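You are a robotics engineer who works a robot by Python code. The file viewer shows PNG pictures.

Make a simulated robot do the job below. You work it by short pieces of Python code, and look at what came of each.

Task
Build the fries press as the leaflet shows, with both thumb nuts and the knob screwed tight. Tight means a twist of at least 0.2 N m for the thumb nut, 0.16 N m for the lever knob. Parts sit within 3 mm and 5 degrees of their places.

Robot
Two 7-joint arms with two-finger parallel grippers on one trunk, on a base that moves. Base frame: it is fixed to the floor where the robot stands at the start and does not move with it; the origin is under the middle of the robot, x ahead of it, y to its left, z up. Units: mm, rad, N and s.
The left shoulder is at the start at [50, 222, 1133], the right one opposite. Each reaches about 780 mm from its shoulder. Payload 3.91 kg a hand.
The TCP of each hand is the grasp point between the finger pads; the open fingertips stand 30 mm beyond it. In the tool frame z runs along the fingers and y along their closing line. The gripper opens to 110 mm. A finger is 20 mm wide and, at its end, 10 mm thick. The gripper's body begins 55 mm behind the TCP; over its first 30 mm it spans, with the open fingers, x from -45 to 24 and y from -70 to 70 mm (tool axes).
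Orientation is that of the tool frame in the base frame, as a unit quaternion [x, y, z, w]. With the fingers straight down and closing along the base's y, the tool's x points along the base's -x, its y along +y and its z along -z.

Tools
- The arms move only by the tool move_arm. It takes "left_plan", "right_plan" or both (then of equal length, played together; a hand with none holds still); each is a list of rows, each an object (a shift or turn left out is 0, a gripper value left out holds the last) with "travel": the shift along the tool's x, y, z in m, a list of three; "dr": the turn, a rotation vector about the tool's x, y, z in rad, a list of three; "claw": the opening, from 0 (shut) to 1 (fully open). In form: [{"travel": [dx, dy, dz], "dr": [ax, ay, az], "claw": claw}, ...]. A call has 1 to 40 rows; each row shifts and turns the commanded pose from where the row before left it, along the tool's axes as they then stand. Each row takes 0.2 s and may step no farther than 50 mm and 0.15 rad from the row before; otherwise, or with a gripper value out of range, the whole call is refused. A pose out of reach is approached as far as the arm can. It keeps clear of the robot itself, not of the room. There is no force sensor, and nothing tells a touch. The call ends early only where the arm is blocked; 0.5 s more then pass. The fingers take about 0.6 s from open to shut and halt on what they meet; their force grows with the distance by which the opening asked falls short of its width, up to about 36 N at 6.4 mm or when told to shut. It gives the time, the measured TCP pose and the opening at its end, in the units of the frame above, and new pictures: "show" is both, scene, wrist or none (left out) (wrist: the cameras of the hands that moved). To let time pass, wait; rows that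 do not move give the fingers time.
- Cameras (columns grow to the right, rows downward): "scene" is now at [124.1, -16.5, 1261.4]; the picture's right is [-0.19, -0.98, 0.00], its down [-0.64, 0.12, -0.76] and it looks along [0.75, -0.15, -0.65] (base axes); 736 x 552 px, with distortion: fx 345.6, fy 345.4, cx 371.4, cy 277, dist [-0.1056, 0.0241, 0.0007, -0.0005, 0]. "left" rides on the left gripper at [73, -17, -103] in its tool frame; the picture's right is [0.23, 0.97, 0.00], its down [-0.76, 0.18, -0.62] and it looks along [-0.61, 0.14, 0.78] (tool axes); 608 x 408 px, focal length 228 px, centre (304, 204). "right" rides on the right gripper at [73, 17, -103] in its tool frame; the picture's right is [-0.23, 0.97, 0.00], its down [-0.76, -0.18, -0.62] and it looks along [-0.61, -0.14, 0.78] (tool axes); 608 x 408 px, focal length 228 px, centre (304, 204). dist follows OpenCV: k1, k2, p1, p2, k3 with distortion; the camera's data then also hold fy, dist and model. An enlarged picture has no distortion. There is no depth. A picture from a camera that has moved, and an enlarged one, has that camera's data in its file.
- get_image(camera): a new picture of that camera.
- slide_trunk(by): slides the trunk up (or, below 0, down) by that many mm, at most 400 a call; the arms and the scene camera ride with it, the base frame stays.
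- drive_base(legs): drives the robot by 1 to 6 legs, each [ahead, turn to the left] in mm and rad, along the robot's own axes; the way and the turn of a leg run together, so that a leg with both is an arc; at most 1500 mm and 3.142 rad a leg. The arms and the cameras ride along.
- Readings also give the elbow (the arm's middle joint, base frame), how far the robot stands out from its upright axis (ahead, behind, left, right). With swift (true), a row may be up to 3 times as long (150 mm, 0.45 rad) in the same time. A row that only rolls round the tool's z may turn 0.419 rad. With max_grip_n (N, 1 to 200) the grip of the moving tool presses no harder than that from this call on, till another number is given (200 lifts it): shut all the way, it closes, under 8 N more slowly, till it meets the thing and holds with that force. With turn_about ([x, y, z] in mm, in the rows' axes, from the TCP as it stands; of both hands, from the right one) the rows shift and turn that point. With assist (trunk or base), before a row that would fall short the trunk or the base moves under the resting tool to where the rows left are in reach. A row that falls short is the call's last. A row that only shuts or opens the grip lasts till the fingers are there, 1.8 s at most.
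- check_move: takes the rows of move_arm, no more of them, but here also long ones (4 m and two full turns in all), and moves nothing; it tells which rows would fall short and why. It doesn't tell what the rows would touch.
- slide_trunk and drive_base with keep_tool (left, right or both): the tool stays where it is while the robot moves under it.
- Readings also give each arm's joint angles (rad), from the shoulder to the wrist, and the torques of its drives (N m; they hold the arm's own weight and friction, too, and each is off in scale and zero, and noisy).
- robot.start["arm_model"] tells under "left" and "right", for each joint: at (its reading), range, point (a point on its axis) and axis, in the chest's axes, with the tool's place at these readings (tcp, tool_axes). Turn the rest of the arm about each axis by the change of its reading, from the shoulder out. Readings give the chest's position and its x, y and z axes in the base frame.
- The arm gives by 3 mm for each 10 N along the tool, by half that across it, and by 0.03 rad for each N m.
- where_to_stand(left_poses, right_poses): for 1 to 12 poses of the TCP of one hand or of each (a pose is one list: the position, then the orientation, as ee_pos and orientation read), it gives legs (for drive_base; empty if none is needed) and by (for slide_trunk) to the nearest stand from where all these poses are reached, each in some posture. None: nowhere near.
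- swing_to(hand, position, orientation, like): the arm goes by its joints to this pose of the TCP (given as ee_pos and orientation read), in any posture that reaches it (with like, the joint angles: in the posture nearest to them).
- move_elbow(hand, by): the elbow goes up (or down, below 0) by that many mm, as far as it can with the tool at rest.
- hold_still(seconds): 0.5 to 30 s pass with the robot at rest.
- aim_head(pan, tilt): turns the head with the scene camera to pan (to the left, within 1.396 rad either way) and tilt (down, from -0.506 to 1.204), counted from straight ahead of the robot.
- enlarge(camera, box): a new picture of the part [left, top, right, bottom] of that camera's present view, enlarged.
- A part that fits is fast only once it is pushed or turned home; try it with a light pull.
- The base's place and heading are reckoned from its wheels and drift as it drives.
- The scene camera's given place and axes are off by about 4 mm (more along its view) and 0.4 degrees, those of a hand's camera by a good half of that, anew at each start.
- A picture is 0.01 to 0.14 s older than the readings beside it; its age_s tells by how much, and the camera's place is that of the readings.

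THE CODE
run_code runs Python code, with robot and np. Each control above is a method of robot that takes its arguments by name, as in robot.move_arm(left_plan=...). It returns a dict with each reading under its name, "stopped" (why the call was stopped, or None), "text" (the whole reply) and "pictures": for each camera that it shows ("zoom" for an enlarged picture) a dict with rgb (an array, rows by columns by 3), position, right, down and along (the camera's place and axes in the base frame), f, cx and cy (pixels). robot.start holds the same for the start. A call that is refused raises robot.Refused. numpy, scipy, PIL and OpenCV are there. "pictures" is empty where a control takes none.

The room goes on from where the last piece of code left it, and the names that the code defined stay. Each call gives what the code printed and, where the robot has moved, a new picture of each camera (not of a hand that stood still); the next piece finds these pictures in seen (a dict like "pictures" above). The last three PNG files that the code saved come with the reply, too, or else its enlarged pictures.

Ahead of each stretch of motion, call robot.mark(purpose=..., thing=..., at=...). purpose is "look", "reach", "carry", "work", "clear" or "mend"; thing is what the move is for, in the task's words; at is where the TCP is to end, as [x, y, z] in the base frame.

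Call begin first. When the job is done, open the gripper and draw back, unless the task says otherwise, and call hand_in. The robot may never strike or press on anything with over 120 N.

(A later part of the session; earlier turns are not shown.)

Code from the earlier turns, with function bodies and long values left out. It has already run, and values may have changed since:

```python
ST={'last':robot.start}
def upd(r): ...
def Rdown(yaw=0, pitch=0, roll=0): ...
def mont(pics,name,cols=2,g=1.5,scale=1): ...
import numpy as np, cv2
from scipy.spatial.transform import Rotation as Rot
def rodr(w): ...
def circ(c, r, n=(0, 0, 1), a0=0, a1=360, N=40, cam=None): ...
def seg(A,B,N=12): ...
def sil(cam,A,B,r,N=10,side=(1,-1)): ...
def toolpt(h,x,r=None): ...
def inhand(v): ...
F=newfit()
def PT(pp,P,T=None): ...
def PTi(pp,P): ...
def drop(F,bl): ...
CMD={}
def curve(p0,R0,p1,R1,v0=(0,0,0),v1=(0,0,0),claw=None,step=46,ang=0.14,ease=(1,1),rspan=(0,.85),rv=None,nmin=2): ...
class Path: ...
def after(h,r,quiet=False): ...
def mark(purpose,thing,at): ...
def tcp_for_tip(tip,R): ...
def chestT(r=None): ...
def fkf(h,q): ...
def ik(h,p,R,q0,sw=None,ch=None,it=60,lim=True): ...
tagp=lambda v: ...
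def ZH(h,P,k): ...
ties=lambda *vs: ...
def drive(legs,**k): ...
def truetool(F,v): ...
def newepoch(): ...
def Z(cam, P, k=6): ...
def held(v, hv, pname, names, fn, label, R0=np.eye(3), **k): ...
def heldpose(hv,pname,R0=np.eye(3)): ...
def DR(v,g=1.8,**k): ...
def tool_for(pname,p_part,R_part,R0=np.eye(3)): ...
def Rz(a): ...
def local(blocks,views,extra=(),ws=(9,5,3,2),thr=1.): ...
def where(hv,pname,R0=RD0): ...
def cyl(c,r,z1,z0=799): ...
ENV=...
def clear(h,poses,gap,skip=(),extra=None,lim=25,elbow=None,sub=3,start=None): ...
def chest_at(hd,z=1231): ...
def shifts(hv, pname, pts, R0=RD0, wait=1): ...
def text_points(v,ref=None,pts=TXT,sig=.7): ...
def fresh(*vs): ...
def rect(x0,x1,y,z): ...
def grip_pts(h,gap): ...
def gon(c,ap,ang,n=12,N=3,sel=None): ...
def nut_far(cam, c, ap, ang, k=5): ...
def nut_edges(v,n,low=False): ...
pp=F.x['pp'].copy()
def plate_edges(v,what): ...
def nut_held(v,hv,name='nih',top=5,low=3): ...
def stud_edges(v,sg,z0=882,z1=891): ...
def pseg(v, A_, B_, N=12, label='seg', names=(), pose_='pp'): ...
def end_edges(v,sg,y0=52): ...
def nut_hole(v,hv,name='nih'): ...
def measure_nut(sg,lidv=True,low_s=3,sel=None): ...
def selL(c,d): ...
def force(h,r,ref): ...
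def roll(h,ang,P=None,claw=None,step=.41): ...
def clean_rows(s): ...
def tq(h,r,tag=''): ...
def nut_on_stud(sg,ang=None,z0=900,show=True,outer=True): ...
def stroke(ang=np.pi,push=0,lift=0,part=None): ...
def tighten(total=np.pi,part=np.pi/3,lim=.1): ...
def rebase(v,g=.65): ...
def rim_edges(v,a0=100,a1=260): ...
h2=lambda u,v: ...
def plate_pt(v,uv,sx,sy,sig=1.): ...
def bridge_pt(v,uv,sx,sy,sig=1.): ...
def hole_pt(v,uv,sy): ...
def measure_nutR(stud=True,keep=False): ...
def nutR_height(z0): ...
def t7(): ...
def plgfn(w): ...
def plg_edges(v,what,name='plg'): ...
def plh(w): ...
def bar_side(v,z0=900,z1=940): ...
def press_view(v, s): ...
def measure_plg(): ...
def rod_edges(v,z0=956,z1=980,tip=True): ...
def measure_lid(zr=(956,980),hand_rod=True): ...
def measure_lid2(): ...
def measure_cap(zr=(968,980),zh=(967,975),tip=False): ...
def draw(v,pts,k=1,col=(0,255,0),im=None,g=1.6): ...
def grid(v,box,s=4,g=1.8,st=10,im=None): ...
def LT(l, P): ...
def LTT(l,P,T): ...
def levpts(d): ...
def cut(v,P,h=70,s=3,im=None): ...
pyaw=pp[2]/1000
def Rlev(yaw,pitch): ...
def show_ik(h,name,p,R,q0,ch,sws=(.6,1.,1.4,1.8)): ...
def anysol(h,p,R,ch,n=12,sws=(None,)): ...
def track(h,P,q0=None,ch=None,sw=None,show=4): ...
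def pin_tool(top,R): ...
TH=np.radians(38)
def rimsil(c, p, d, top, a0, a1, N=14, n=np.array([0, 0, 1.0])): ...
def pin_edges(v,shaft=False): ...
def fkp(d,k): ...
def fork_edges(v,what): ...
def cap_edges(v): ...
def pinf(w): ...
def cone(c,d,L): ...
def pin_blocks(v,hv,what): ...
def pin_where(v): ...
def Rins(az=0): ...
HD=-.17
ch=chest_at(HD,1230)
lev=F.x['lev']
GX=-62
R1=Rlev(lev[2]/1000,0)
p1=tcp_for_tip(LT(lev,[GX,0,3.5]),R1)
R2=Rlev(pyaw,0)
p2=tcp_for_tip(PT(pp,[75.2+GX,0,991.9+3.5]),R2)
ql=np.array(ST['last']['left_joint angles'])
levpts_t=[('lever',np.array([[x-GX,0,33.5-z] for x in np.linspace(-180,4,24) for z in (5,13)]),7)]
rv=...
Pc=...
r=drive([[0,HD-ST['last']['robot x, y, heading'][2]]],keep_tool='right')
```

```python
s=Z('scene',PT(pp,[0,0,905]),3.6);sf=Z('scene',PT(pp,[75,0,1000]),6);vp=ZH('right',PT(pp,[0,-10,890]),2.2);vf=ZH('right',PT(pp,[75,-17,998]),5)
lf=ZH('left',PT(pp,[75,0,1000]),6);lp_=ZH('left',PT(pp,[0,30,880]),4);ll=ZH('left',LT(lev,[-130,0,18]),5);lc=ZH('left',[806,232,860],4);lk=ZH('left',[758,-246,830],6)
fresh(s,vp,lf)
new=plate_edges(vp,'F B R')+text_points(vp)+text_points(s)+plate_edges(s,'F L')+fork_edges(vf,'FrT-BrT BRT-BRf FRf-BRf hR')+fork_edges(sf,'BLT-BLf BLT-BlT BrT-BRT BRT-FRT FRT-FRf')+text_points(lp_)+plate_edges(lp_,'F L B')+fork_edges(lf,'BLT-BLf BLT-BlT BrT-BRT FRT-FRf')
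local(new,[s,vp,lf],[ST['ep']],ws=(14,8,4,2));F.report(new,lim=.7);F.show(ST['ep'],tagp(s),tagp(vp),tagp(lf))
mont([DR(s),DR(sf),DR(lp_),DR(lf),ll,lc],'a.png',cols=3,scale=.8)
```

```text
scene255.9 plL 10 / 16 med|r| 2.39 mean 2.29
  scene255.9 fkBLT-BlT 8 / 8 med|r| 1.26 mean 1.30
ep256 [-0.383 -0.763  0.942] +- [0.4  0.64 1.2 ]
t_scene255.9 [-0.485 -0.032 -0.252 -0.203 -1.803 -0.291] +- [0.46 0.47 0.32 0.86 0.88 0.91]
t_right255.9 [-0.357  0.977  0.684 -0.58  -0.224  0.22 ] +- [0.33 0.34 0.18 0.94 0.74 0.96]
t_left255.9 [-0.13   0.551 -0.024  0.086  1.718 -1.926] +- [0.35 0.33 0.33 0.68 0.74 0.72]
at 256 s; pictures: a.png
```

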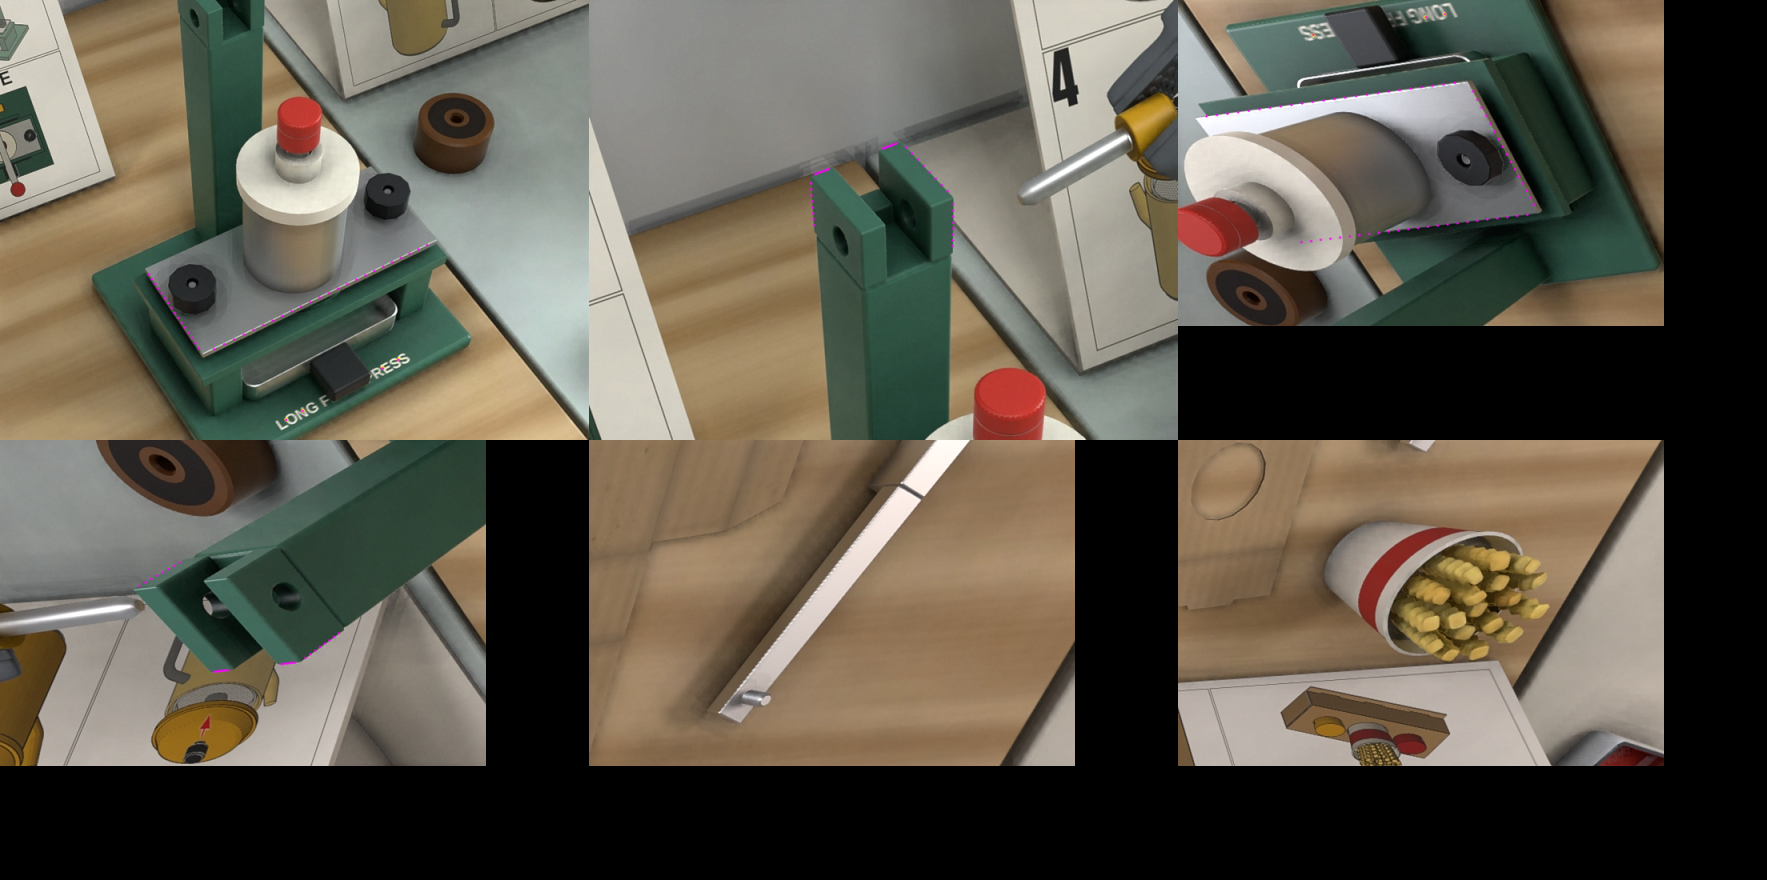

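```python
def ring(c,r,z,N=24): t=np.linspace(0,2*np.pi,N,endpoint=False);return np.c_[c[0]+r*np.cos(t),c[1]+r*np.sin(t),np.full(N,z)]
cc=(797,216)
im=draw(lc,ring(cc,22,799),1.5,(0,255,0));im=draw(lc,ring(cc,33,865),1.5,(0,255,255),im);im=draw(lc,ring(cc,30,900),1.5,(255,0,255),im)
im2=draw(ll,LT(lev,list(levpts(F.x['levd']).values())),2,(0,255,0))
mont([im,im2],'a.png')
ch=chestT();ql=np.array(ST['last']['left_joint angles'])
ph=p1+[-5,0,75]
qh,e,pts=ik('left',ph,R1,[2.1,2.23,-2.18,1.4,-1.86,1.35,2.32],1.45,ch);print(np.round(qh,2),e)
Ps=[]
for t in np.linspace(0,1,30):
    Pq,Rm,pts,_=fkf('left',ql+(qh-ql)*t);Ps.append((ch[0]@Pq+ch[1],Rot.from_matrix(ch[0]@Rm)))
ENV['cup']=cyl((800,222),42,915)
clear('left',Ps,110,lim=120)
```

```text
[ 2.05  2.25 -2.06  1.46 -1.86  1.44  2.32] 2.4076819304355013e-05
clearance: finger-cup 28 (row 26), finger-table 78 (row 29), body-cup 100 (row 28)
at 256 s; pictures: a.png
```

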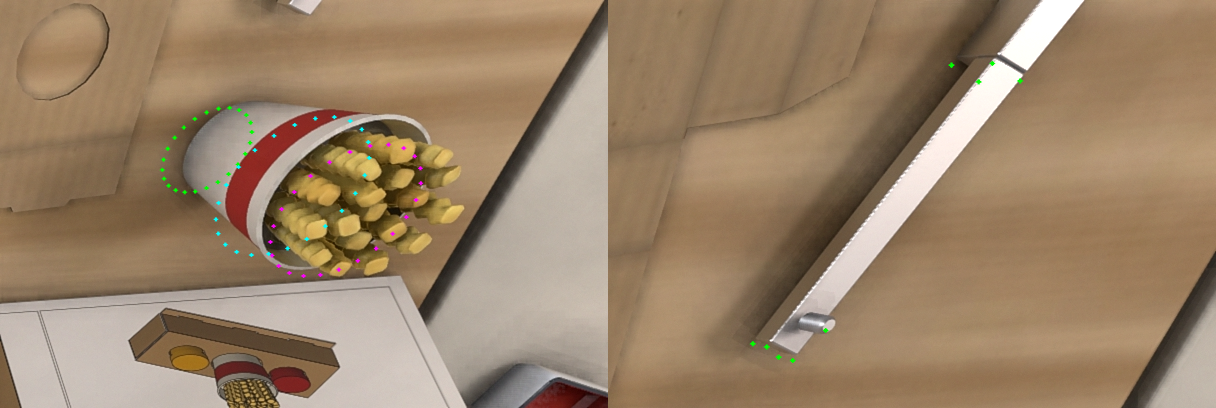

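```python
ENV['cup']=cyl((799,228),44,925)
ph=p1+[-8,0,125]
qh,e,pts=ik('left',ph,R1,qh,1.45,ch);print(np.round(qh,2),e)
Ps=[]
for t in np.linspace(0,1,30):
    Pq,Rm,pts,_=fkf('left',ql+(qh-ql)*t);Ps.append((ch[0]@Pq+ch[1],Rot.from_matrix(ch[0]@Rm)))
clear('left',Ps,110,lim=120)
mark('reach','lever',ph)
r=upd(robot.swing_to(hand='left',position=[float(a) for a in ph],orientation=[float(a) for a in R1.as_quat()],like=[float(a) for a in qh]));CMD['left']=(ph,R1);after('left',r)
```

```text
[ 1.92  2.25 -1.89  1.52 -1.79  1.52  2.34] 4.469918031375641e-05
clearance: finger-cup 50 (row 26)
t 261.4 left [602.619 245.64  956.1  ] err [-1.1 -0.1 -1.1] [ 2. -2. -3.] gap 110.0 
  q [1.847, 2.231, -1.887, 1.524, -1.733, 1.47, 2.356] tq [-2.69, -2.2, 7.87, 0.35, -0.05, 0.04, -0.13] elbow [362.1, 90.1, 1176.7] chest z 1231.3 stopped: None
at 261 s; pictures: scene, left
```

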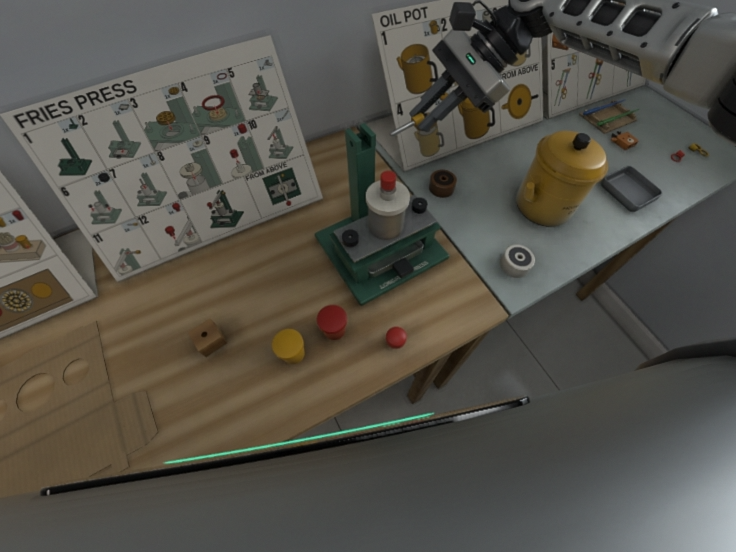

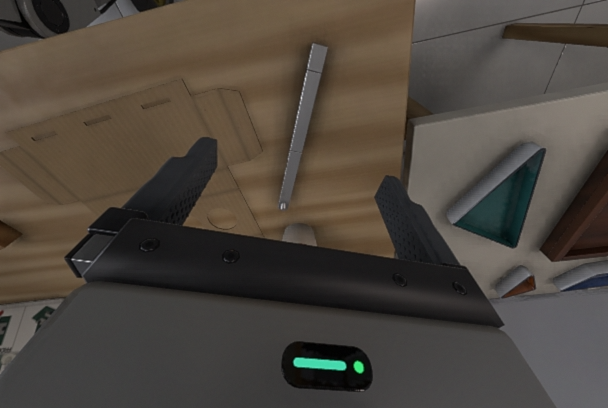

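```python
L1v=[ZH('left',LT(lev,[x,0,18]),6) for x in (-8,-95,-175)]
mont([grid(x,(184,84,424,324),2,2.,20,im=draw(x,LT(lev,list(levpts(F.x['levd']).values())),1,(0,255,0),g=2.)) for x in L1v],'a.png',cols=3)
```

```text
at 261 s; pictures: a.png
```

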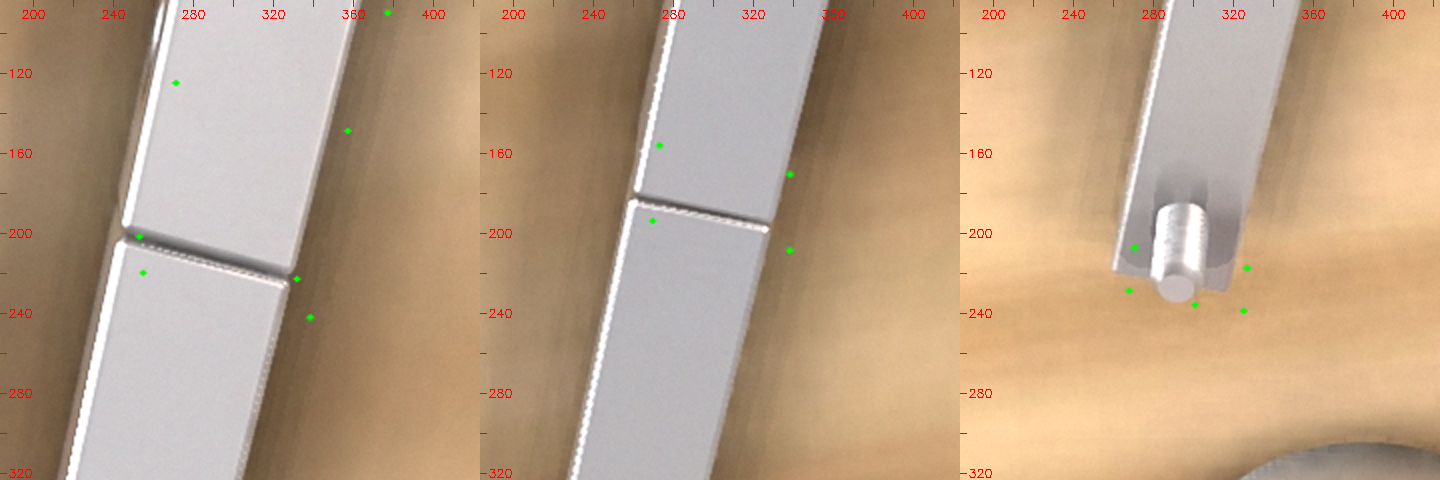

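```python
drop(F,[b for b in F.blocks if 'lev' in b['names']])
F.par('levd',[7,18,9,95,185,8.5,175,12,9,4.7,12],[.05,.05,.2,.3,.3,.5,.3,.3,.05,.1,.2])
F.par('lev',F.x['lev'],[30,30,200,.3]);fresh(L1v[0])
P3=[dict(sTL=(244,200.5),sTR=(329,222.5)),dict(mTL=(260,181),mTR=(329,196)),dict(hTL=(260,219),hTR=(316,229),stud=(291.5,227.5))]
bl=[F.point(x,uv,['lev','levd'],lambda l,d,k=k:LT(l,levpts(d)[k]),label='lev'+k) for x,dd in zip(L1v,P3) for k,uv in dd.items()]
F.solve(['lev','levd',tagp(L1v[0])],bl+ties(L1v[0]));F.show('lev','levd',tagp(L1v[0]));F.report(bl)
lev=F.x['lev'];pt,Rt=truetool(F,L1v[0]);print(pt-CMD['left'][0],(CMD['left'][1].inv()*Rt).as_rotvec())
R1=Rlev(lev[2]/1000,0);p1=tcp_for_tip(LT(lev,[GX,0,3.5]),R1);print(p1)
```

```text
lev [ 549.904  261.778 2854.119  798.633] +- [0.5  0.47 1.85 0.28]
levd [  6.988  17.998   9.     94.966 184.958   8.5   174.98   11.982   9.      4.7    12.043] +- [0.05 0.05 0.2  0.21 0.25 0.5  0.27 0.28 0.05 0.1  0.18]
t_left261.4 [ 0.151  0.392  0.218 -0.528 -0.093 -0.42 ] +- [0.4  0.39 0.36 1.01 1.04 1.06]
  left261.4 levsTL [ 0.1 -0.7]
  left261.4 levsTR [-0.1  0.3]
  left261.4 levmTL [-0.2  0.1]
  left261.4 levmTR [0.2 0.1]
  left261.4 levhTL [-1.  0.]
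  left261.4 levhTR [1.  0.3]
  left261.4 levstud [0.  0.2]
[-1.602 -0.194 -0.948] [ 0.001 -0.002 -0.002]
[609.36  244.199 832.133]
at 261 s; pictures: none, as the robot has not moved
```

```python
off=(CMD['left'][0]-pt)*.6
mark('reach','lever',p1)
P=Path('left')
for dz,dx in ((100,-6),(60,-2),(30,0),(12,0),(3,0),(0,0)): P.line(p1+off+[dx,0,dz],R1,n=1,claw=36/110)
P.wait();r=P.go()
```

```text
t 263.0 left [609.721 243.447 831.6  ] err [-0.6 -0.9 -1.1] [ 4. -3. -3.] gap 35.7 
  q [2.1, 2.166, -2.381, 1.297, -1.766, 1.157, 2.318] tq [-2.89, -6.44, 7.15, 0.52, -0.03, 0.02, -0.06] elbow [397.2, 94.3, 1139.7] chest z 1231.7 stopped: None
at 263 s; pictures: scene, left
```

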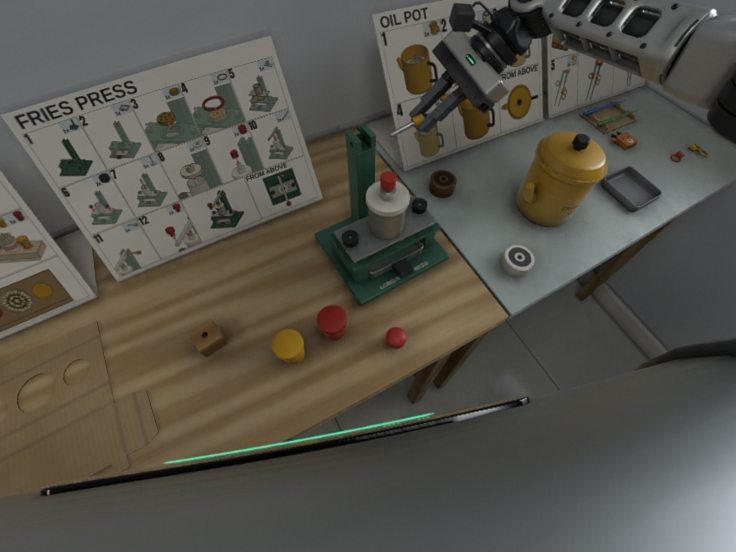

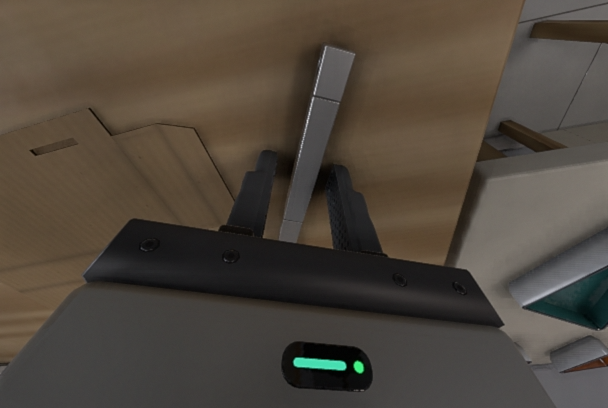

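```python
v1=ZH('left',LT(lev,[-8,0,18]),3);v2=ZH('left',LT(lev,[-80,0,18]),3);fresh(v1)
mont([grid(x,(0,0,608,408),1.3,2.,20,im=draw(x,LT(lev,list(levpts(F.x['levd']).values())),1.5,(0,255,0),g=2.)) if False else draw(x,LT(lev,list(levpts(F.x['levd']).values())),1.5,(0,255,0),g=2.) for x in (v1,v2)],'a.png',cols=2,scale=1.4)
```

```text
at 263 s; pictures: a.png
```

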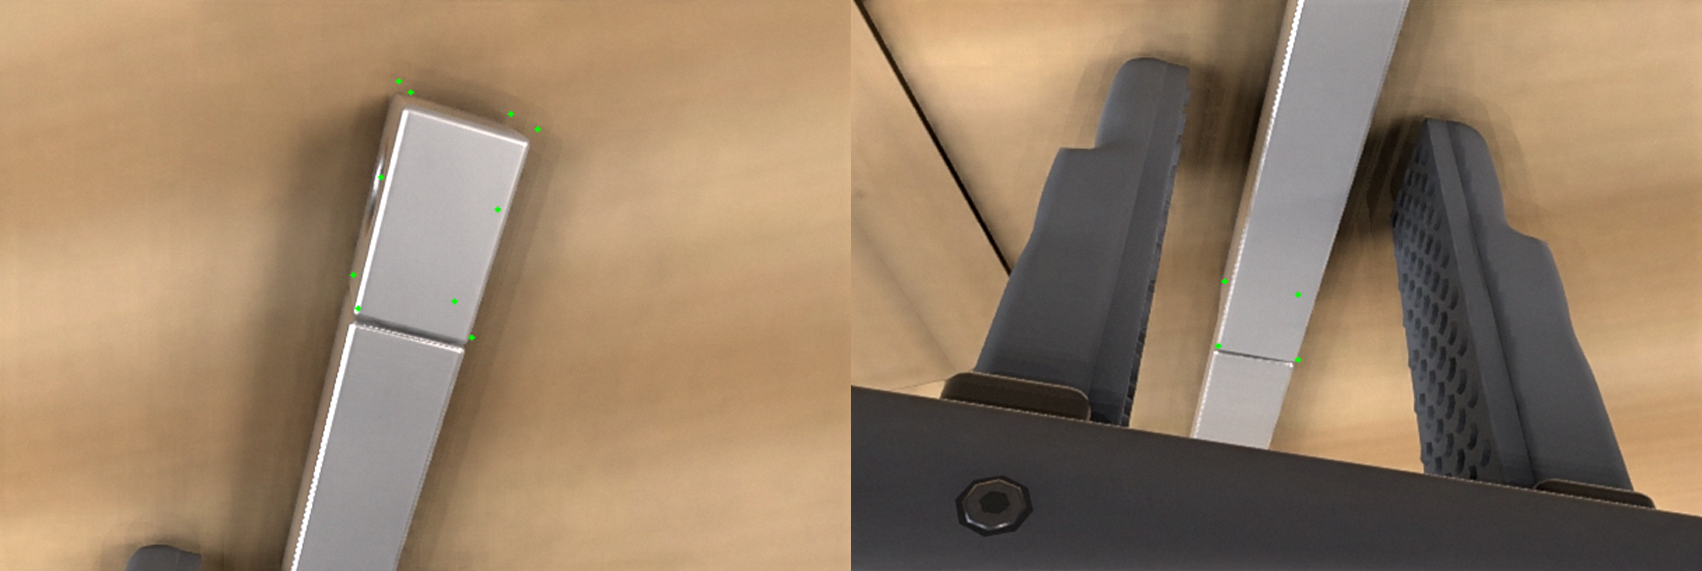

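```python
r=Path('left').grip(0).go(max_grip_n=200);refL0=r
```

```text
t 264.0 left [609.821 243.447 831.7  ] err [-0.5 -0.9 -1. ] [ 4. -3. -3.] gap 13.1 
  q [2.1, 2.166, -2.381, 1.297, -1.766, 1.157, 2.318] tq [-2.07, -5.6, 6.87, -0.1, 0.04, 0.04, -0.13] elbow [397.2, 94.3, 1139.7] chest z 1231.7 stopped: None
at 264 s; pictures: scene, left
```

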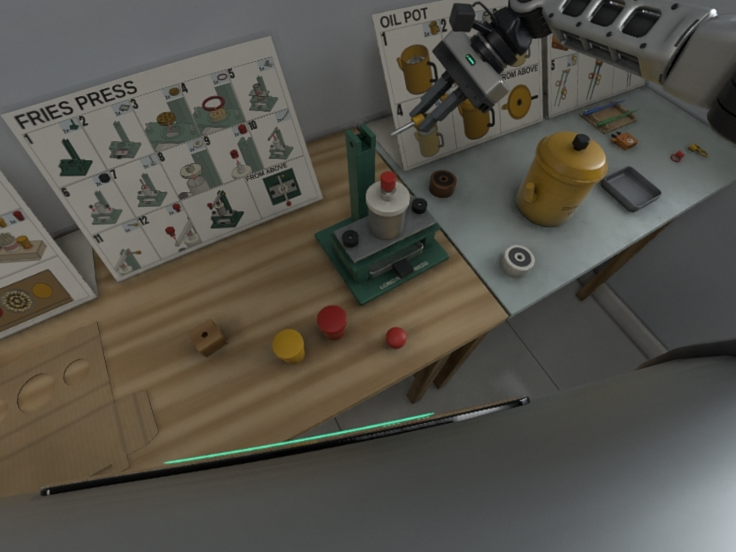

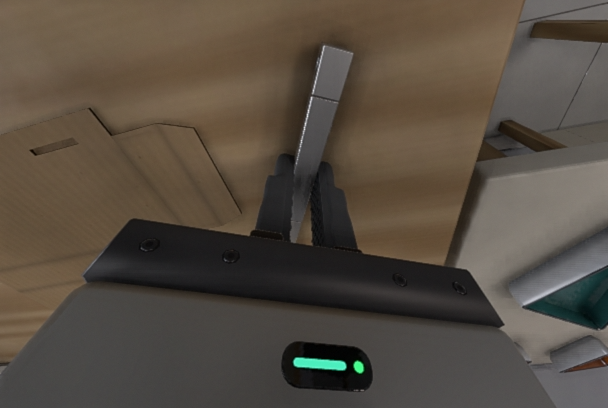

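```python
def levviews(): return ZH('left',toolpt('left',[54,0,16]),4),ZH('left',toolpt('left',[-15,0,16]),4)
v1,v2=levviews();fresh(v1)
mont([grid(v1,(200,30,420,330),3,2.,20),grid(v2,(200,100,420,400),3,2.,20)],'a.png',cols=2)
```

```text
at 264 s; pictures: a.png
```

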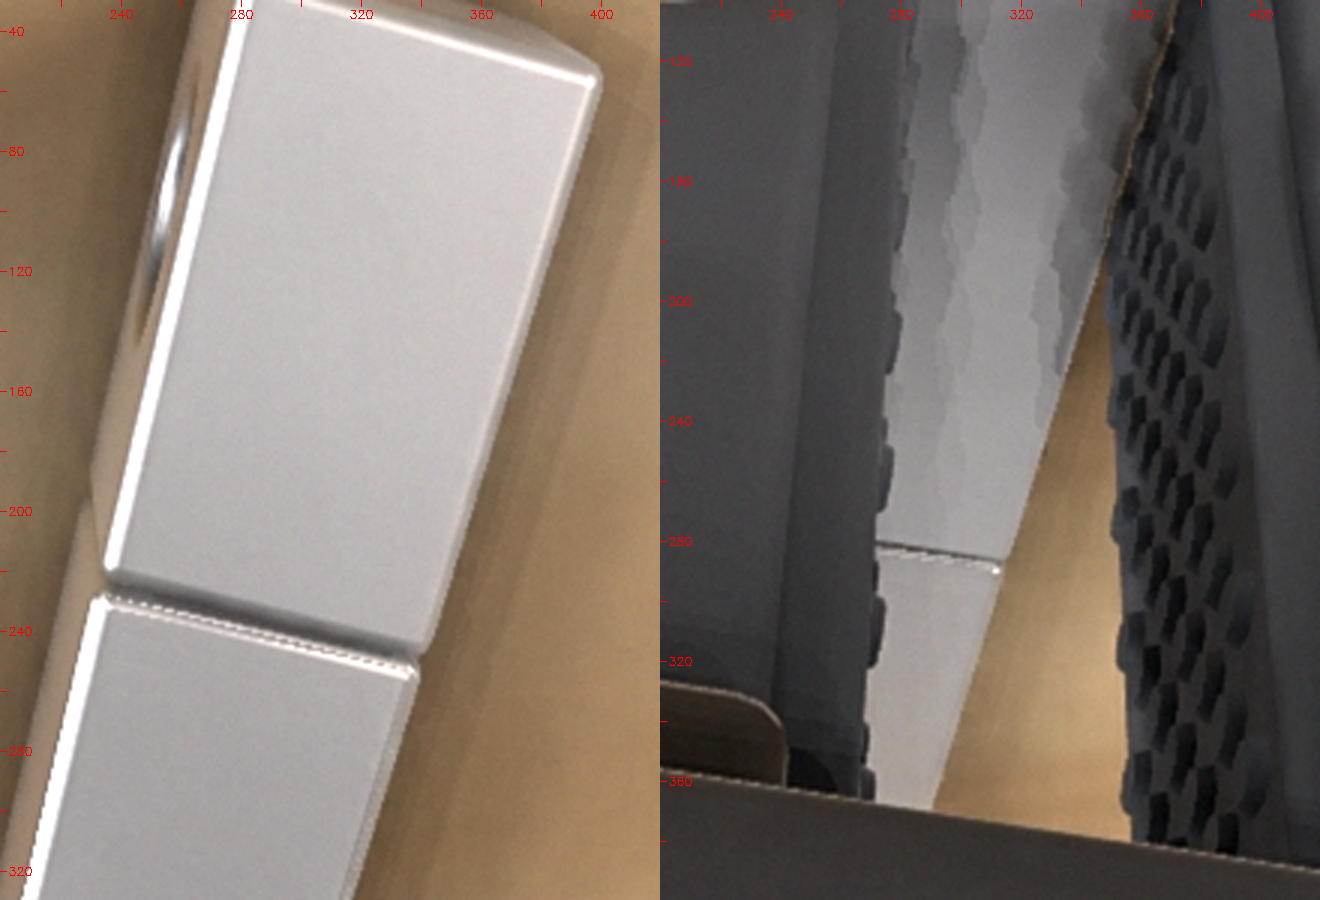

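```python
RL0=np.diag([1.,-1,-1])
pt,Rt=truetool(F,v1);x0=Rt.inv().apply(LT(lev,[0,0,0])-pt);rv0=(Rt.inv()*Rz(lev[2]/1000)*Rot.from_matrix(RL0).inv()).as_rotvec()*1000;print(x0,rv0)
F.par('lih',[x0[0],0,x0[2],0,rv0[1],0],[2,.5,.7,8,3,6])
def lev_fn(w):
    def fn(c,d):
        W_,H,e,L1,L2,t,Ls,hs,zh,rh,es=d;b=.15
        return {'TR':lambda:seg([e-2,-W_+b,H-b],[-45,-W_+b,H-b],16),'TR2':lambda:seg([-80,-W_+b,H-b],[-110,-W_+b,H-b],8),'BL':lambda:seg([e-2,W_-b,b],[-45,W_-b,b],16),'EB':lambda:seg([e-b,W_-1.5,b],[e-b,-1,b],6),
        'TRe':lambda:seg([e-2,-W_+b,H-b],[-es+1,-W_+b,H-b],10),'TLe':lambda:seg([e-2,W_-b,H-b],[-es+1,W_-b,H-b],10),'ET':lambda:seg([e-b,W_-1.5,H-b],[e-b,-W_+1.5,H-b],8),
        'TLh':lambda:seg([-L1-3,W_-b,H-b],[-L2+14,W_-b,H-b],16),'TRh':lambda:seg([-L1-3,-W_+b,H-b],[-L2+14,-W_+b,H-b],16),'BLh':lambda:seg([-L1-8,W_-b,H-t+b],[-L2+3,W_-b,H-t+b],16),'BRh':lambda:seg([-L1-8,-W_+b,H-t+b],[-L2+3,-W_+b,H-t+b],16),
        'BRe':lambda:seg([-es-2,-W_+b,b],[-45,-W_+b,b],10),'TLm':lambda:seg([-es-2,W_-b,H-b],[-45,W_-b,H-b],10),'BLm':lambda:seg([-es-2,W_-b,b],[-45,W_-b,b],10),'TRm':lambda:seg([-es-2,-W_+b,H-b],[-45,-W_+b,H-b],10),
        'EH':lambda:seg([-L2+b,W_-1.5,H-t+b],[-L2+b,-W_+1.5,H-t+b],8),'stud':lambda:sil(c,[-Ls,0,H+3],[-Ls,0,H+hs-2],3,N=5)}[w]()
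    return fn
def lev_blocks(v,hv,what): return [held(v,hv,'lih',['levd'],lev_fn(w),'lev'+w,RL0) for w in what.split()]
def ihpoint(v,uv,k):
    return F.point(inhand(v),uv,['lih','levd'],lambda x,d:x[:3]+rodr(x[3:6]/1000)@RL0@np.array(levpts(d)[k]),label='lev'+k,sig=1.)
pb=[ihpoint(v1,uv,k) for k,uv in dict(eTR=(398,56),sTL=(234,224.5),sTR=(338,248)).items()]+[ihpoint(v2,(313,286.5),'mTR')]
F.solve(['lih'],pb);F.show('lih')
ne=lev_blocks(v1,v1,'TR BL EB')+lev_blocks(v2,v1,'TR2')
for w in (5,3,2): F.snap(w,ne,1.);F.solve(['lih'],pb+ne)
F.show('lih');F.report(pb+ne);LIH0=F.x['lih'].copy();LV0=(v1,v2)
mont([DR(v1),DR(v2)],'a.png',scale=1.3)
p2,R2=tool_for('lih',PT(pp,[75.2,-.1,991.9]),Rz(pyaw),RL0);print(p2,PTi(pp,p2))
levpts_t=[('lever',np.array([[x+F.x['lih'][0],0,F.x['lih'][2]-z] for x in np.linspace(-180,4,24) for z in (5,13)]),7)]
rv=(CMD['left'][1].inv()*R2).as_rotvec();print(rv)
P=Path('left').by([0,0,8],n=1).curve(p2+Rz(pyaw).apply([-4,0,45]),R2,v0=(-10,-15,330),v1=(-10,190,130),rspan=(.1,.88),rv=rv,step=46)
q=track('left',P.P,show=3);clear('left',P.P,14,extra=levpts_t,lim=90);P.check();
```

```text
[63.344  0.967 32.525] [-0.858  4.211  1.686]
lih [61.817 -0.182 33.304  1.447  3.424  0.247] +- [0.1  0.16 0.34 7.59 2.63 1.94]
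lih [61.995 -0.11  32.872  3.524  5.48  -1.302] +- [0.04 0.06 0.25 3.78 2.21 0.94]
  zero leveTR [ 2.7 -1.4]
  zero levsTL [-1.2 -0.7]
  zero levsTR [2.4 2.5]
  zero levmTR [1.9 0.2]
  zero levTR 12 / 16 med|r| 0.42 mean 0.38
  zero levBL 15 / 16 med|r| 0.09 mean -0.04
  zero levEB 6 / 6 med|r| 0.22 mean 0.23
  zero levTR2 7 / 8 med|r| 0.24 mean 0.19
[ 832.414 -572.384 1025.111] [  13.386   -0.013 1025.111]
[ 0.006 -0.006  2.671]
0 [610. 244. 841.] e 0.000 [ 2.07  2.17 -2.34  1.32 -1.77  1.18  2.32] marg 0.22 elbow [ 392.   93. 1145.] d 487 [(168, 'cup')]
3 [615. 219. 938.] e 0.000 [ 1.86  2.24 -1.96  1.61 -1.76  1.42  2.45] marg 0.33 elbow [ 361.   90. 1176.] d 434 [(229, 'cup')]
6 [ 637.  143. 1029.] e 0.000 [ 1.77  2.25 -1.68  1.96 -1.67  1.66  2.31] marg 0.32 elbow [ 354.   90. 1195.] d 360 [(294, 'cup')]
9 [ 669.   41. 1088.] e 0.000 [ 1.79  2.09 -1.52  2.22 -1.51  1.82  2.32] marg 0.18 elbow [ 397.  107. 1204.] d 296 [(349, 'cup')]
12 [ 703.  -70. 1122.] e 0.000 [ 1.83  1.73 -1.46  2.35 -1.34  1.85  2.42] marg 0.15 elbow [ 501.  118. 1227.] d 264 [(358, 'cup')]
15 [ 738. -186. 1139.] e 0.000 [ 1.83  1.25 -1.46  2.29 -1.27  1.78  2.43] marg 0.22 elbow [ 631.   75. 1263.] d 279 [(336, 'cup')]
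18 [ 772. -303. 1141.] e 0.000 [ 1.79  0.79 -1.47  2.07 -1.31  1.72  2.23] marg 0.29 elbow [ 725.  -21. 1283.] d 335 [(333, 'wall')]
21 [ 802. -420. 1127.] e 0.000 [ 1.74  0.38 -1.49  1.72 -1.39  1.68  1.86] marg 0.33 elbow [ 768. -135. 1281.] d 413 [(304, 'post')]
24 [ 824. -534. 1092.] e 0.000 [ 1.68 -0.01 -1.55  1.24 -1.47  1.62  1.61] marg 0.38 elbow [ 765. -252. 1264.] d 499 [(230, 'post')]
26 [ 828. -573. 1070.] e 0.000 [ 1.64 -0.16 -1.57  1.04 -1.5   1.59  1.55] marg 0.24 elbow [ 752. -294. 1252.] d 529 [(205, 'post')]
clearance: lever-table 7 (row 0), finger-table 12 (row 0), lever-post 21 (row 26), lever-cup 26 (row 0), lever-cap 44 (row 26), finger-cap 49 (row 26), finger-post 49 (row 26), lever-rod 51 (row 26), finger-rod 56 (row 26), lever-boss 69 (row 26), finger-boss 74 (row 26), lever-lidOn 82 (row 26), lever-barrel 85 (row 26), finger-lidOn 87 (row 26), finger-barrel 90 (row 26)
27 rows: every row is in reach
at 264 s; pictures: scene, a.png
```

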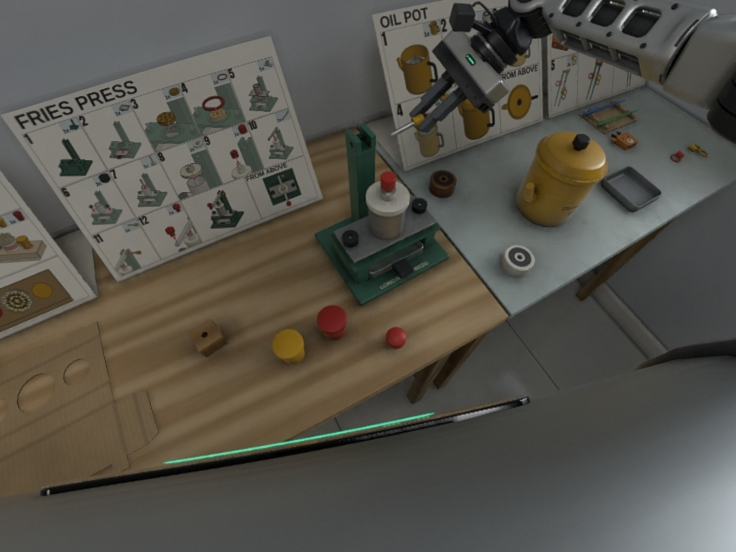

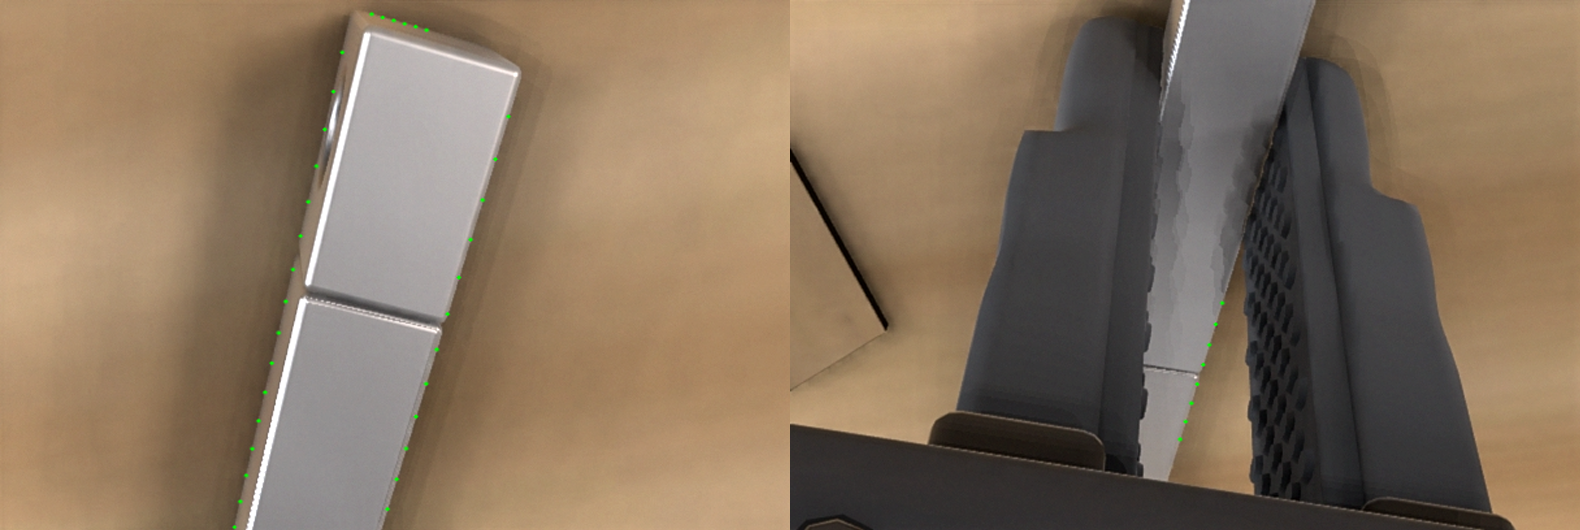

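```python
mark('carry','lever',p2)
r=P.go();print(np.round(force('left',r,refL0),1))
```

```text
t 270.0 left [ 828.692 -574.648 1069.6  ] err [ 0.2 -1.5 -0.5] [-1.  7. -4.] gap 13.1 
  q [1.604, -0.161, -1.513, 1.037, -1.569, 1.628, 1.555] tq [20.44, 1.21, 7.59, -0.18, -0.01, -0.06, -0.08] elbow [750.8, -294.7, 1240.7] chest z 1232.0 stopped: None
[ -3.9  -3.4 -29.8]
at 270 s; pictures: scene, left
```

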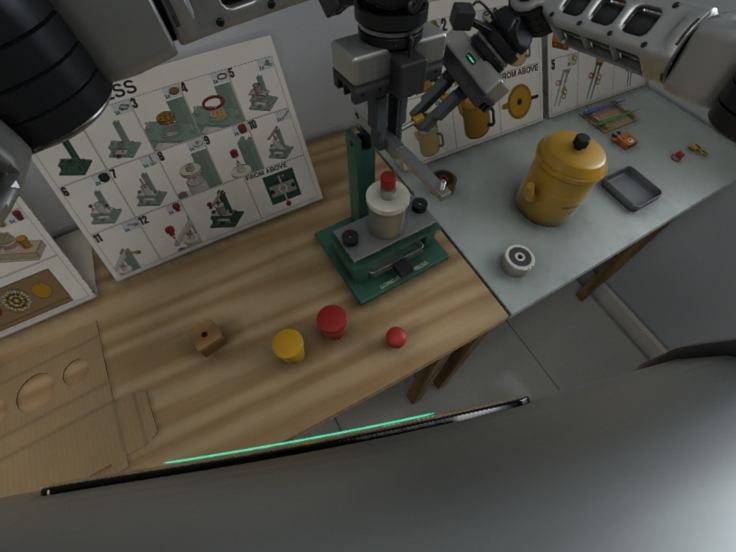

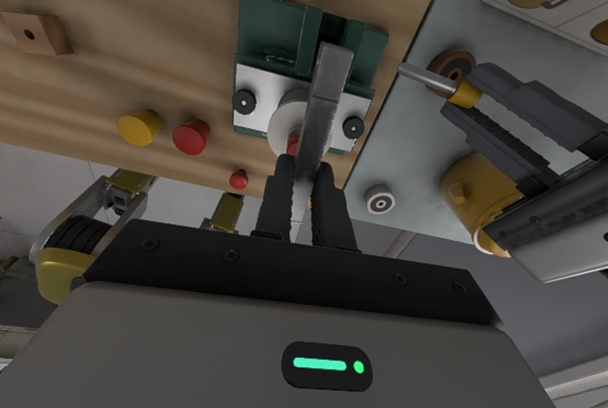

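```python
v1,v2=levviews();lf=ZH('left',PT(pp,[75,0,1010]),3.5);lp_=ZH('left',PT(pp,[0,0,880]),2);s=Z('scene',PT(pp,[0,0,905]),3.6);sf=Z('scene',PT(pp,[60,0,1020]),6);sh=Z('scene',PT(pp,[-60,0,1040]),5);vf=ZH('right',PT(pp,[75,-17,998]),4)
mont([draw(lf,PT(pp,[fkp(F.x['fork'],a+b+'T') for a in 'FB' for b in 'LlrR']),1.5),lp_,sf,sh],'a.png',g=1.8)
```

```text
at 270 s; pictures: a.png
```

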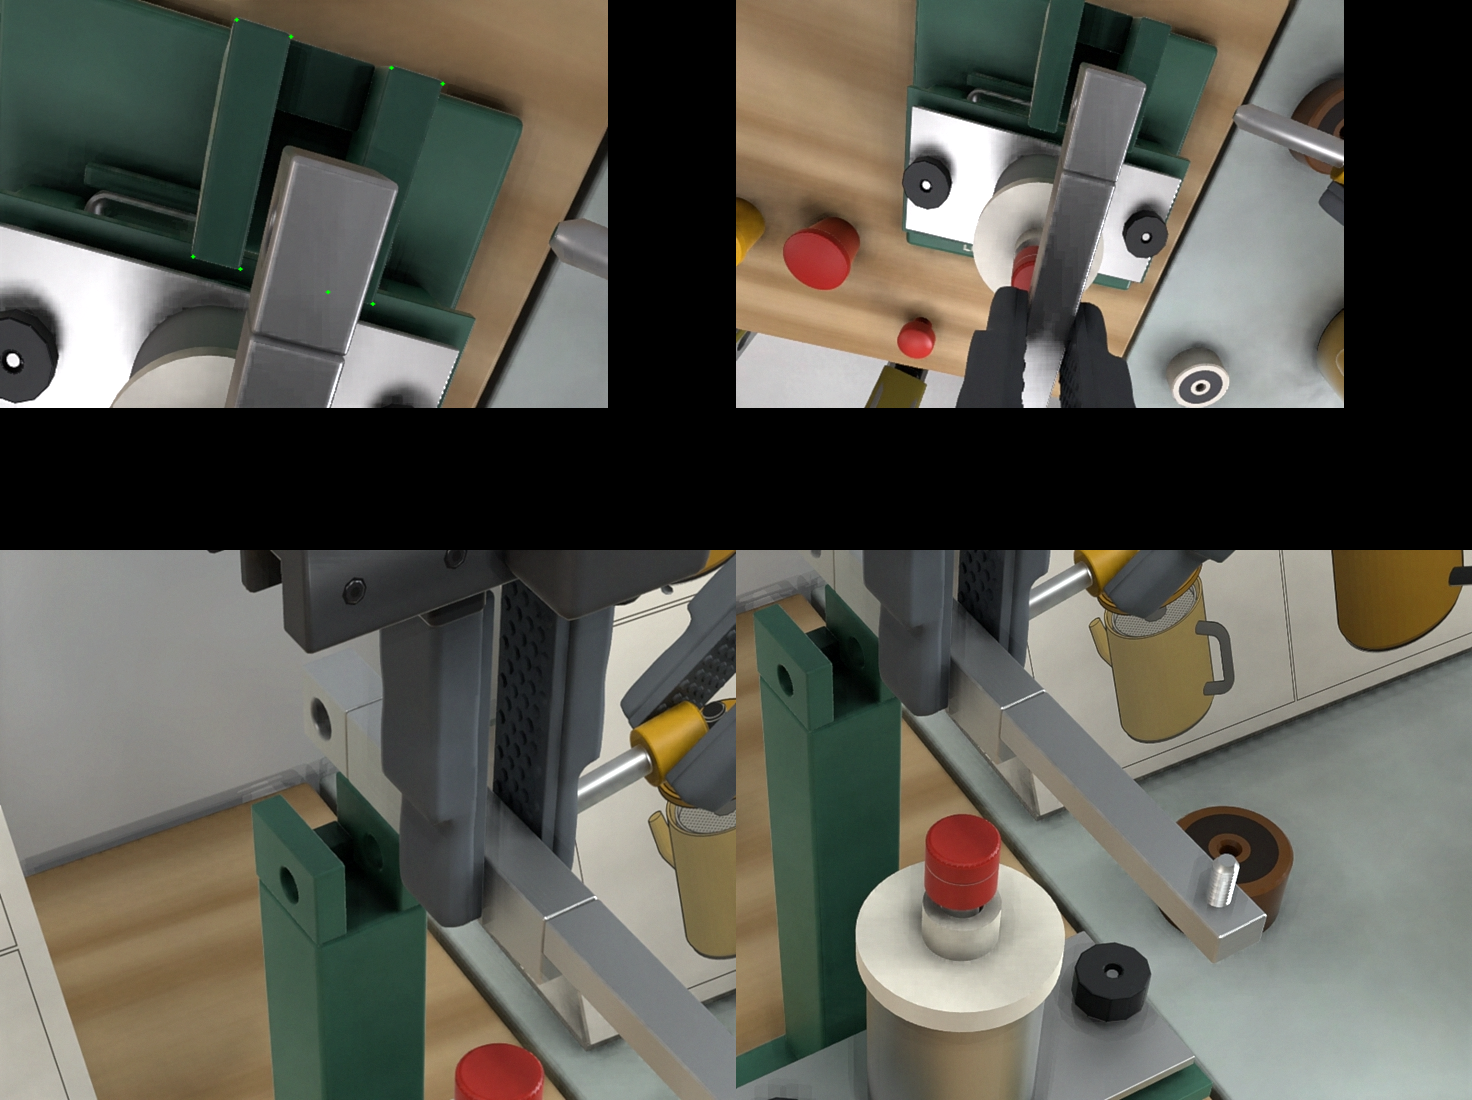

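```python
def measure_lever(fk='BlT-FlT BLT-BlT FLT-FlT BrT-BRT BRT-FRT',sfk='BLT-BLf BLT-BlT',pl='B L R',show=True):
    v1,v2=levviews();lf=ZH('left',PT(pp,[75,0,1010]),3.5);lp_=ZH('left',PT(pp,[0,0,880]),2);s=Z('scene',PT(pp,[0,0,905]),3.6)
    p,R=heldpose(v1,'lih',RL0);sf=Z('scene',p+R.apply([-10,0,0]),6);sh=Z('scene',p+R.apply([-140,0,12]),6);fresh(v1,s)
    drop(F,[b for b in F.blocks if 'lih' in b['names']]);F.par('lih',F.x['lih'],[1,.4,1,5,15,4])
    new=plate_edges(lp_,pl)+fork_edges(lf,fk)+text_points(s)+plate_edges(s,'F')+fork_edges(sf,sfk)
    local(new,[v1,s],[],ws=(10,5,3))
    nl=lev_blocks(v1,v1,'TR BL EB')+lev_blocks(v2,v1,'TR2')+lev_blocks(sh,v1,'TRh BLh EH')+[held(sf,v1,'lih',['levd'],lambda c,d:circ([0,d[0]-.2,d[8]],d[9]-.15,n=(0,1,0),N=20),'levHole',RL0)]*0
    local(new+nl,[v1,s],['lih'],ws=(7,4,2));F.report(new+nl,lim=.6);F.show('lih');print('slip',np.round(F.x['lih']-LIH0,2))
    p,R=where(v1,'lih',RL0);print('over the cap',PTi(pp,p+R.apply([-75,0,0])))
    if show: mont([DR(v1),DR(lf),DR(sf),DR(sh)],'a.png')
    return v1
v=measure_lever()
```

```text
left270.0 fkFLT-FlT 0 / 8 med|r| 0.00 mean 0.00
  scene270.0 plF 24 / 24 med|r| 1.02 mean 1.00
  zero levTR 13 / 16 med|r| 1.07 mean -0.15
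  zero levTR2 8 / 8 med|r| 1.16 mean -0.76
lih [61.962 -0.06  33.574  1.787  4.866  1.438] +- [0.05 0.07 0.51 3.99 3.42 1.13]
slip [-0.03  0.05  0.7  -1.74 -0.61  2.74]
lih in press frame [  72.578    0.383 1035.995] tilt [-0.003 -0.004  0.001]
over the cap [  -2.421    0.307 1035.679]
at 270 s; pictures: a.png
```

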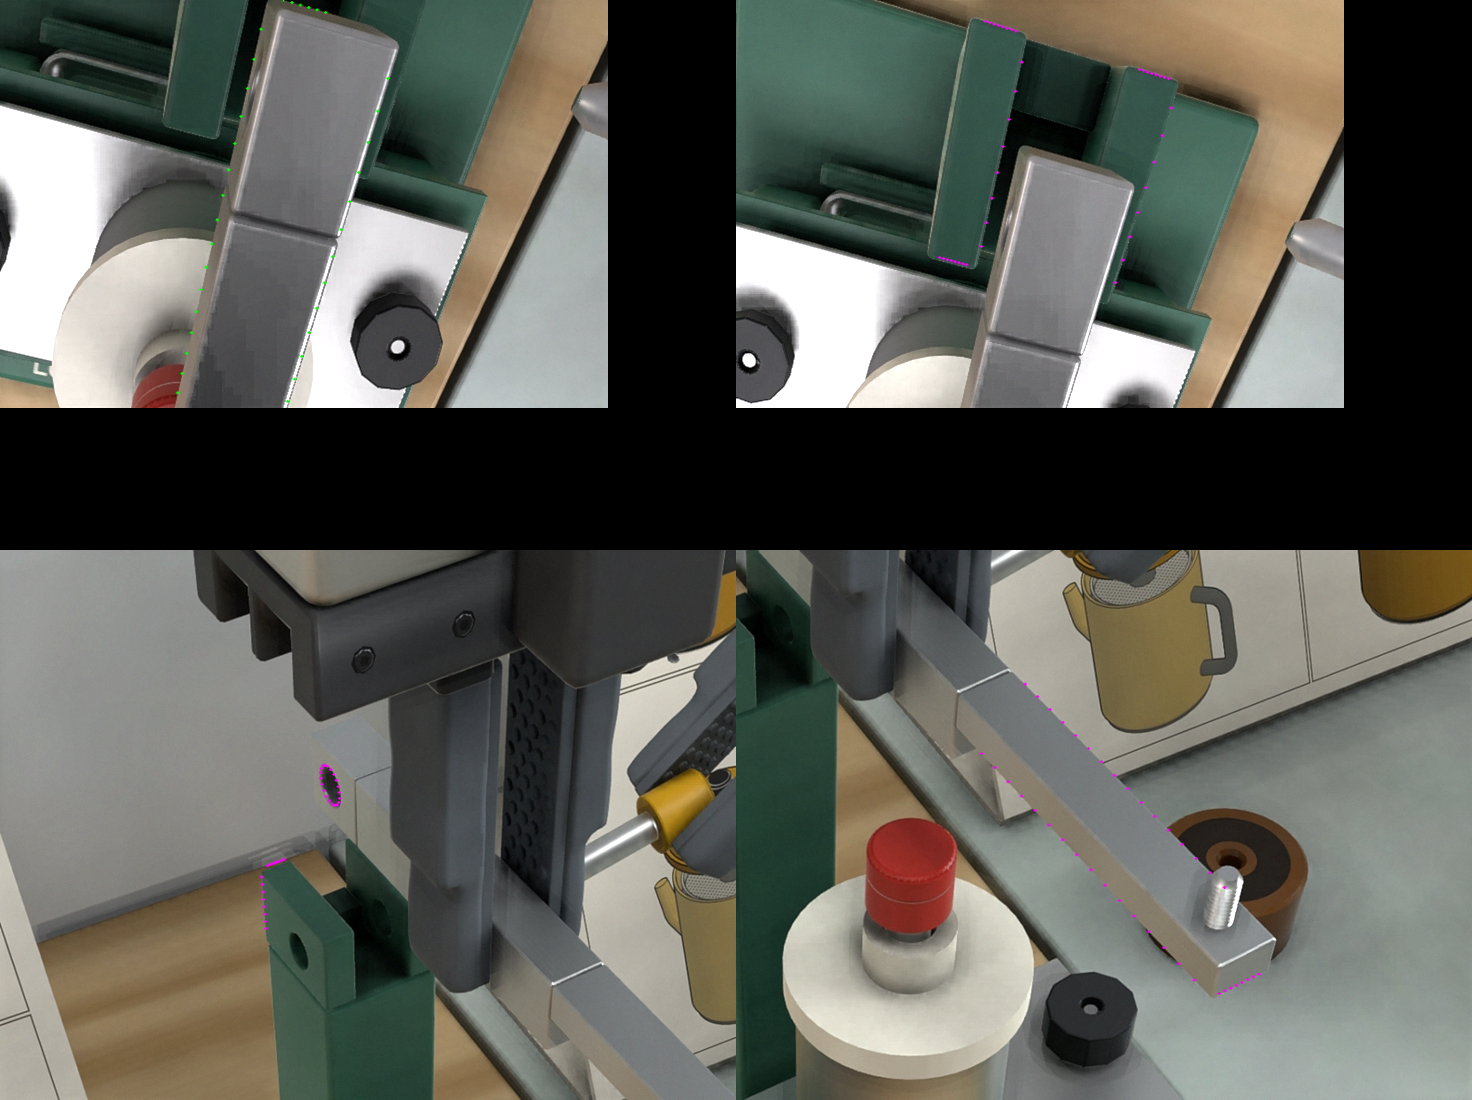

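```python
P=shifts(v,'lih',[[73,0.1,1025],[73.4,0,1018],[73.5,0,1015.5]],R0=RL0)
r=P.go();refL=r
```

```text
t 271.0 left [ 830.491 -573.346 1048.6  ] err [ 1. -0. -1.] [-1.  7. -6.] gap 13.1 
  q [1.569, -0.162, -1.538, 1.033, -1.59, 1.595, 1.55] tq [21.18, -0.16, 7.32, -0.88, 0.01, -0.04, -0.14] elbow [753.2, -298.3, 1231.2] chest z 1232.0 stopped: None
at 271 s; pictures: scene, left
```

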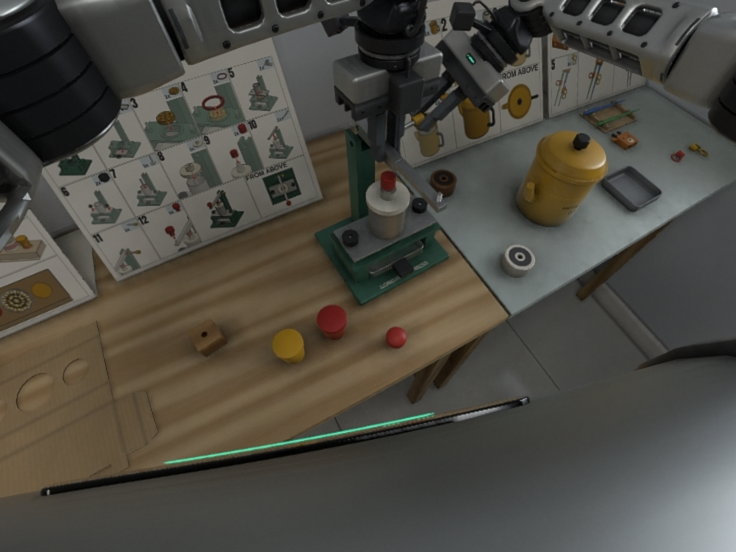

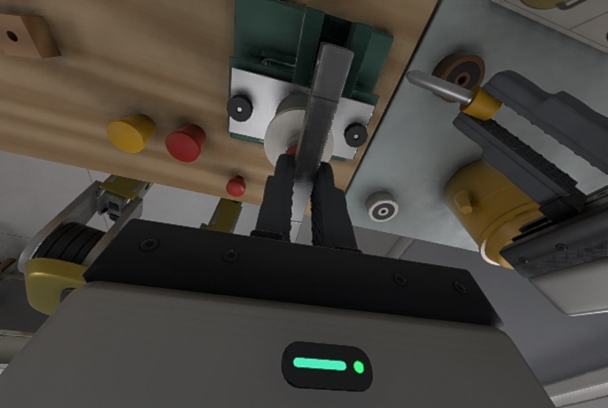

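```python
v=measure_lever(fk='BlT-FlT BLT-BlT BrT-BRT BRT-FRT')
```

```text
scene271.0 plF 24 / 24 med|r| 1.04 mean 1.01
  zero levTR 12 / 16 med|r| 0.84 mean 0.44
  zero levTR2 8 / 8 med|r| 1.41 mean -0.65
  scene271.0 levTRh 16 / 16 med|r| 0.80 mean -0.05
lih [61.955 -0.029 33.737  2.239  5.309  1.535] +- [0.05 0.08 0.53 4.05 3.47 1.13]
slip [-0.04  0.08  0.87 -1.29 -0.17  2.84]
lih in press frame [  73.971   -0.005 1014.898] tilt [-0.002 -0.004  0.002]
over the cap [  -1.028   -0.173 1014.603]
at 271 s; pictures: a.png
```

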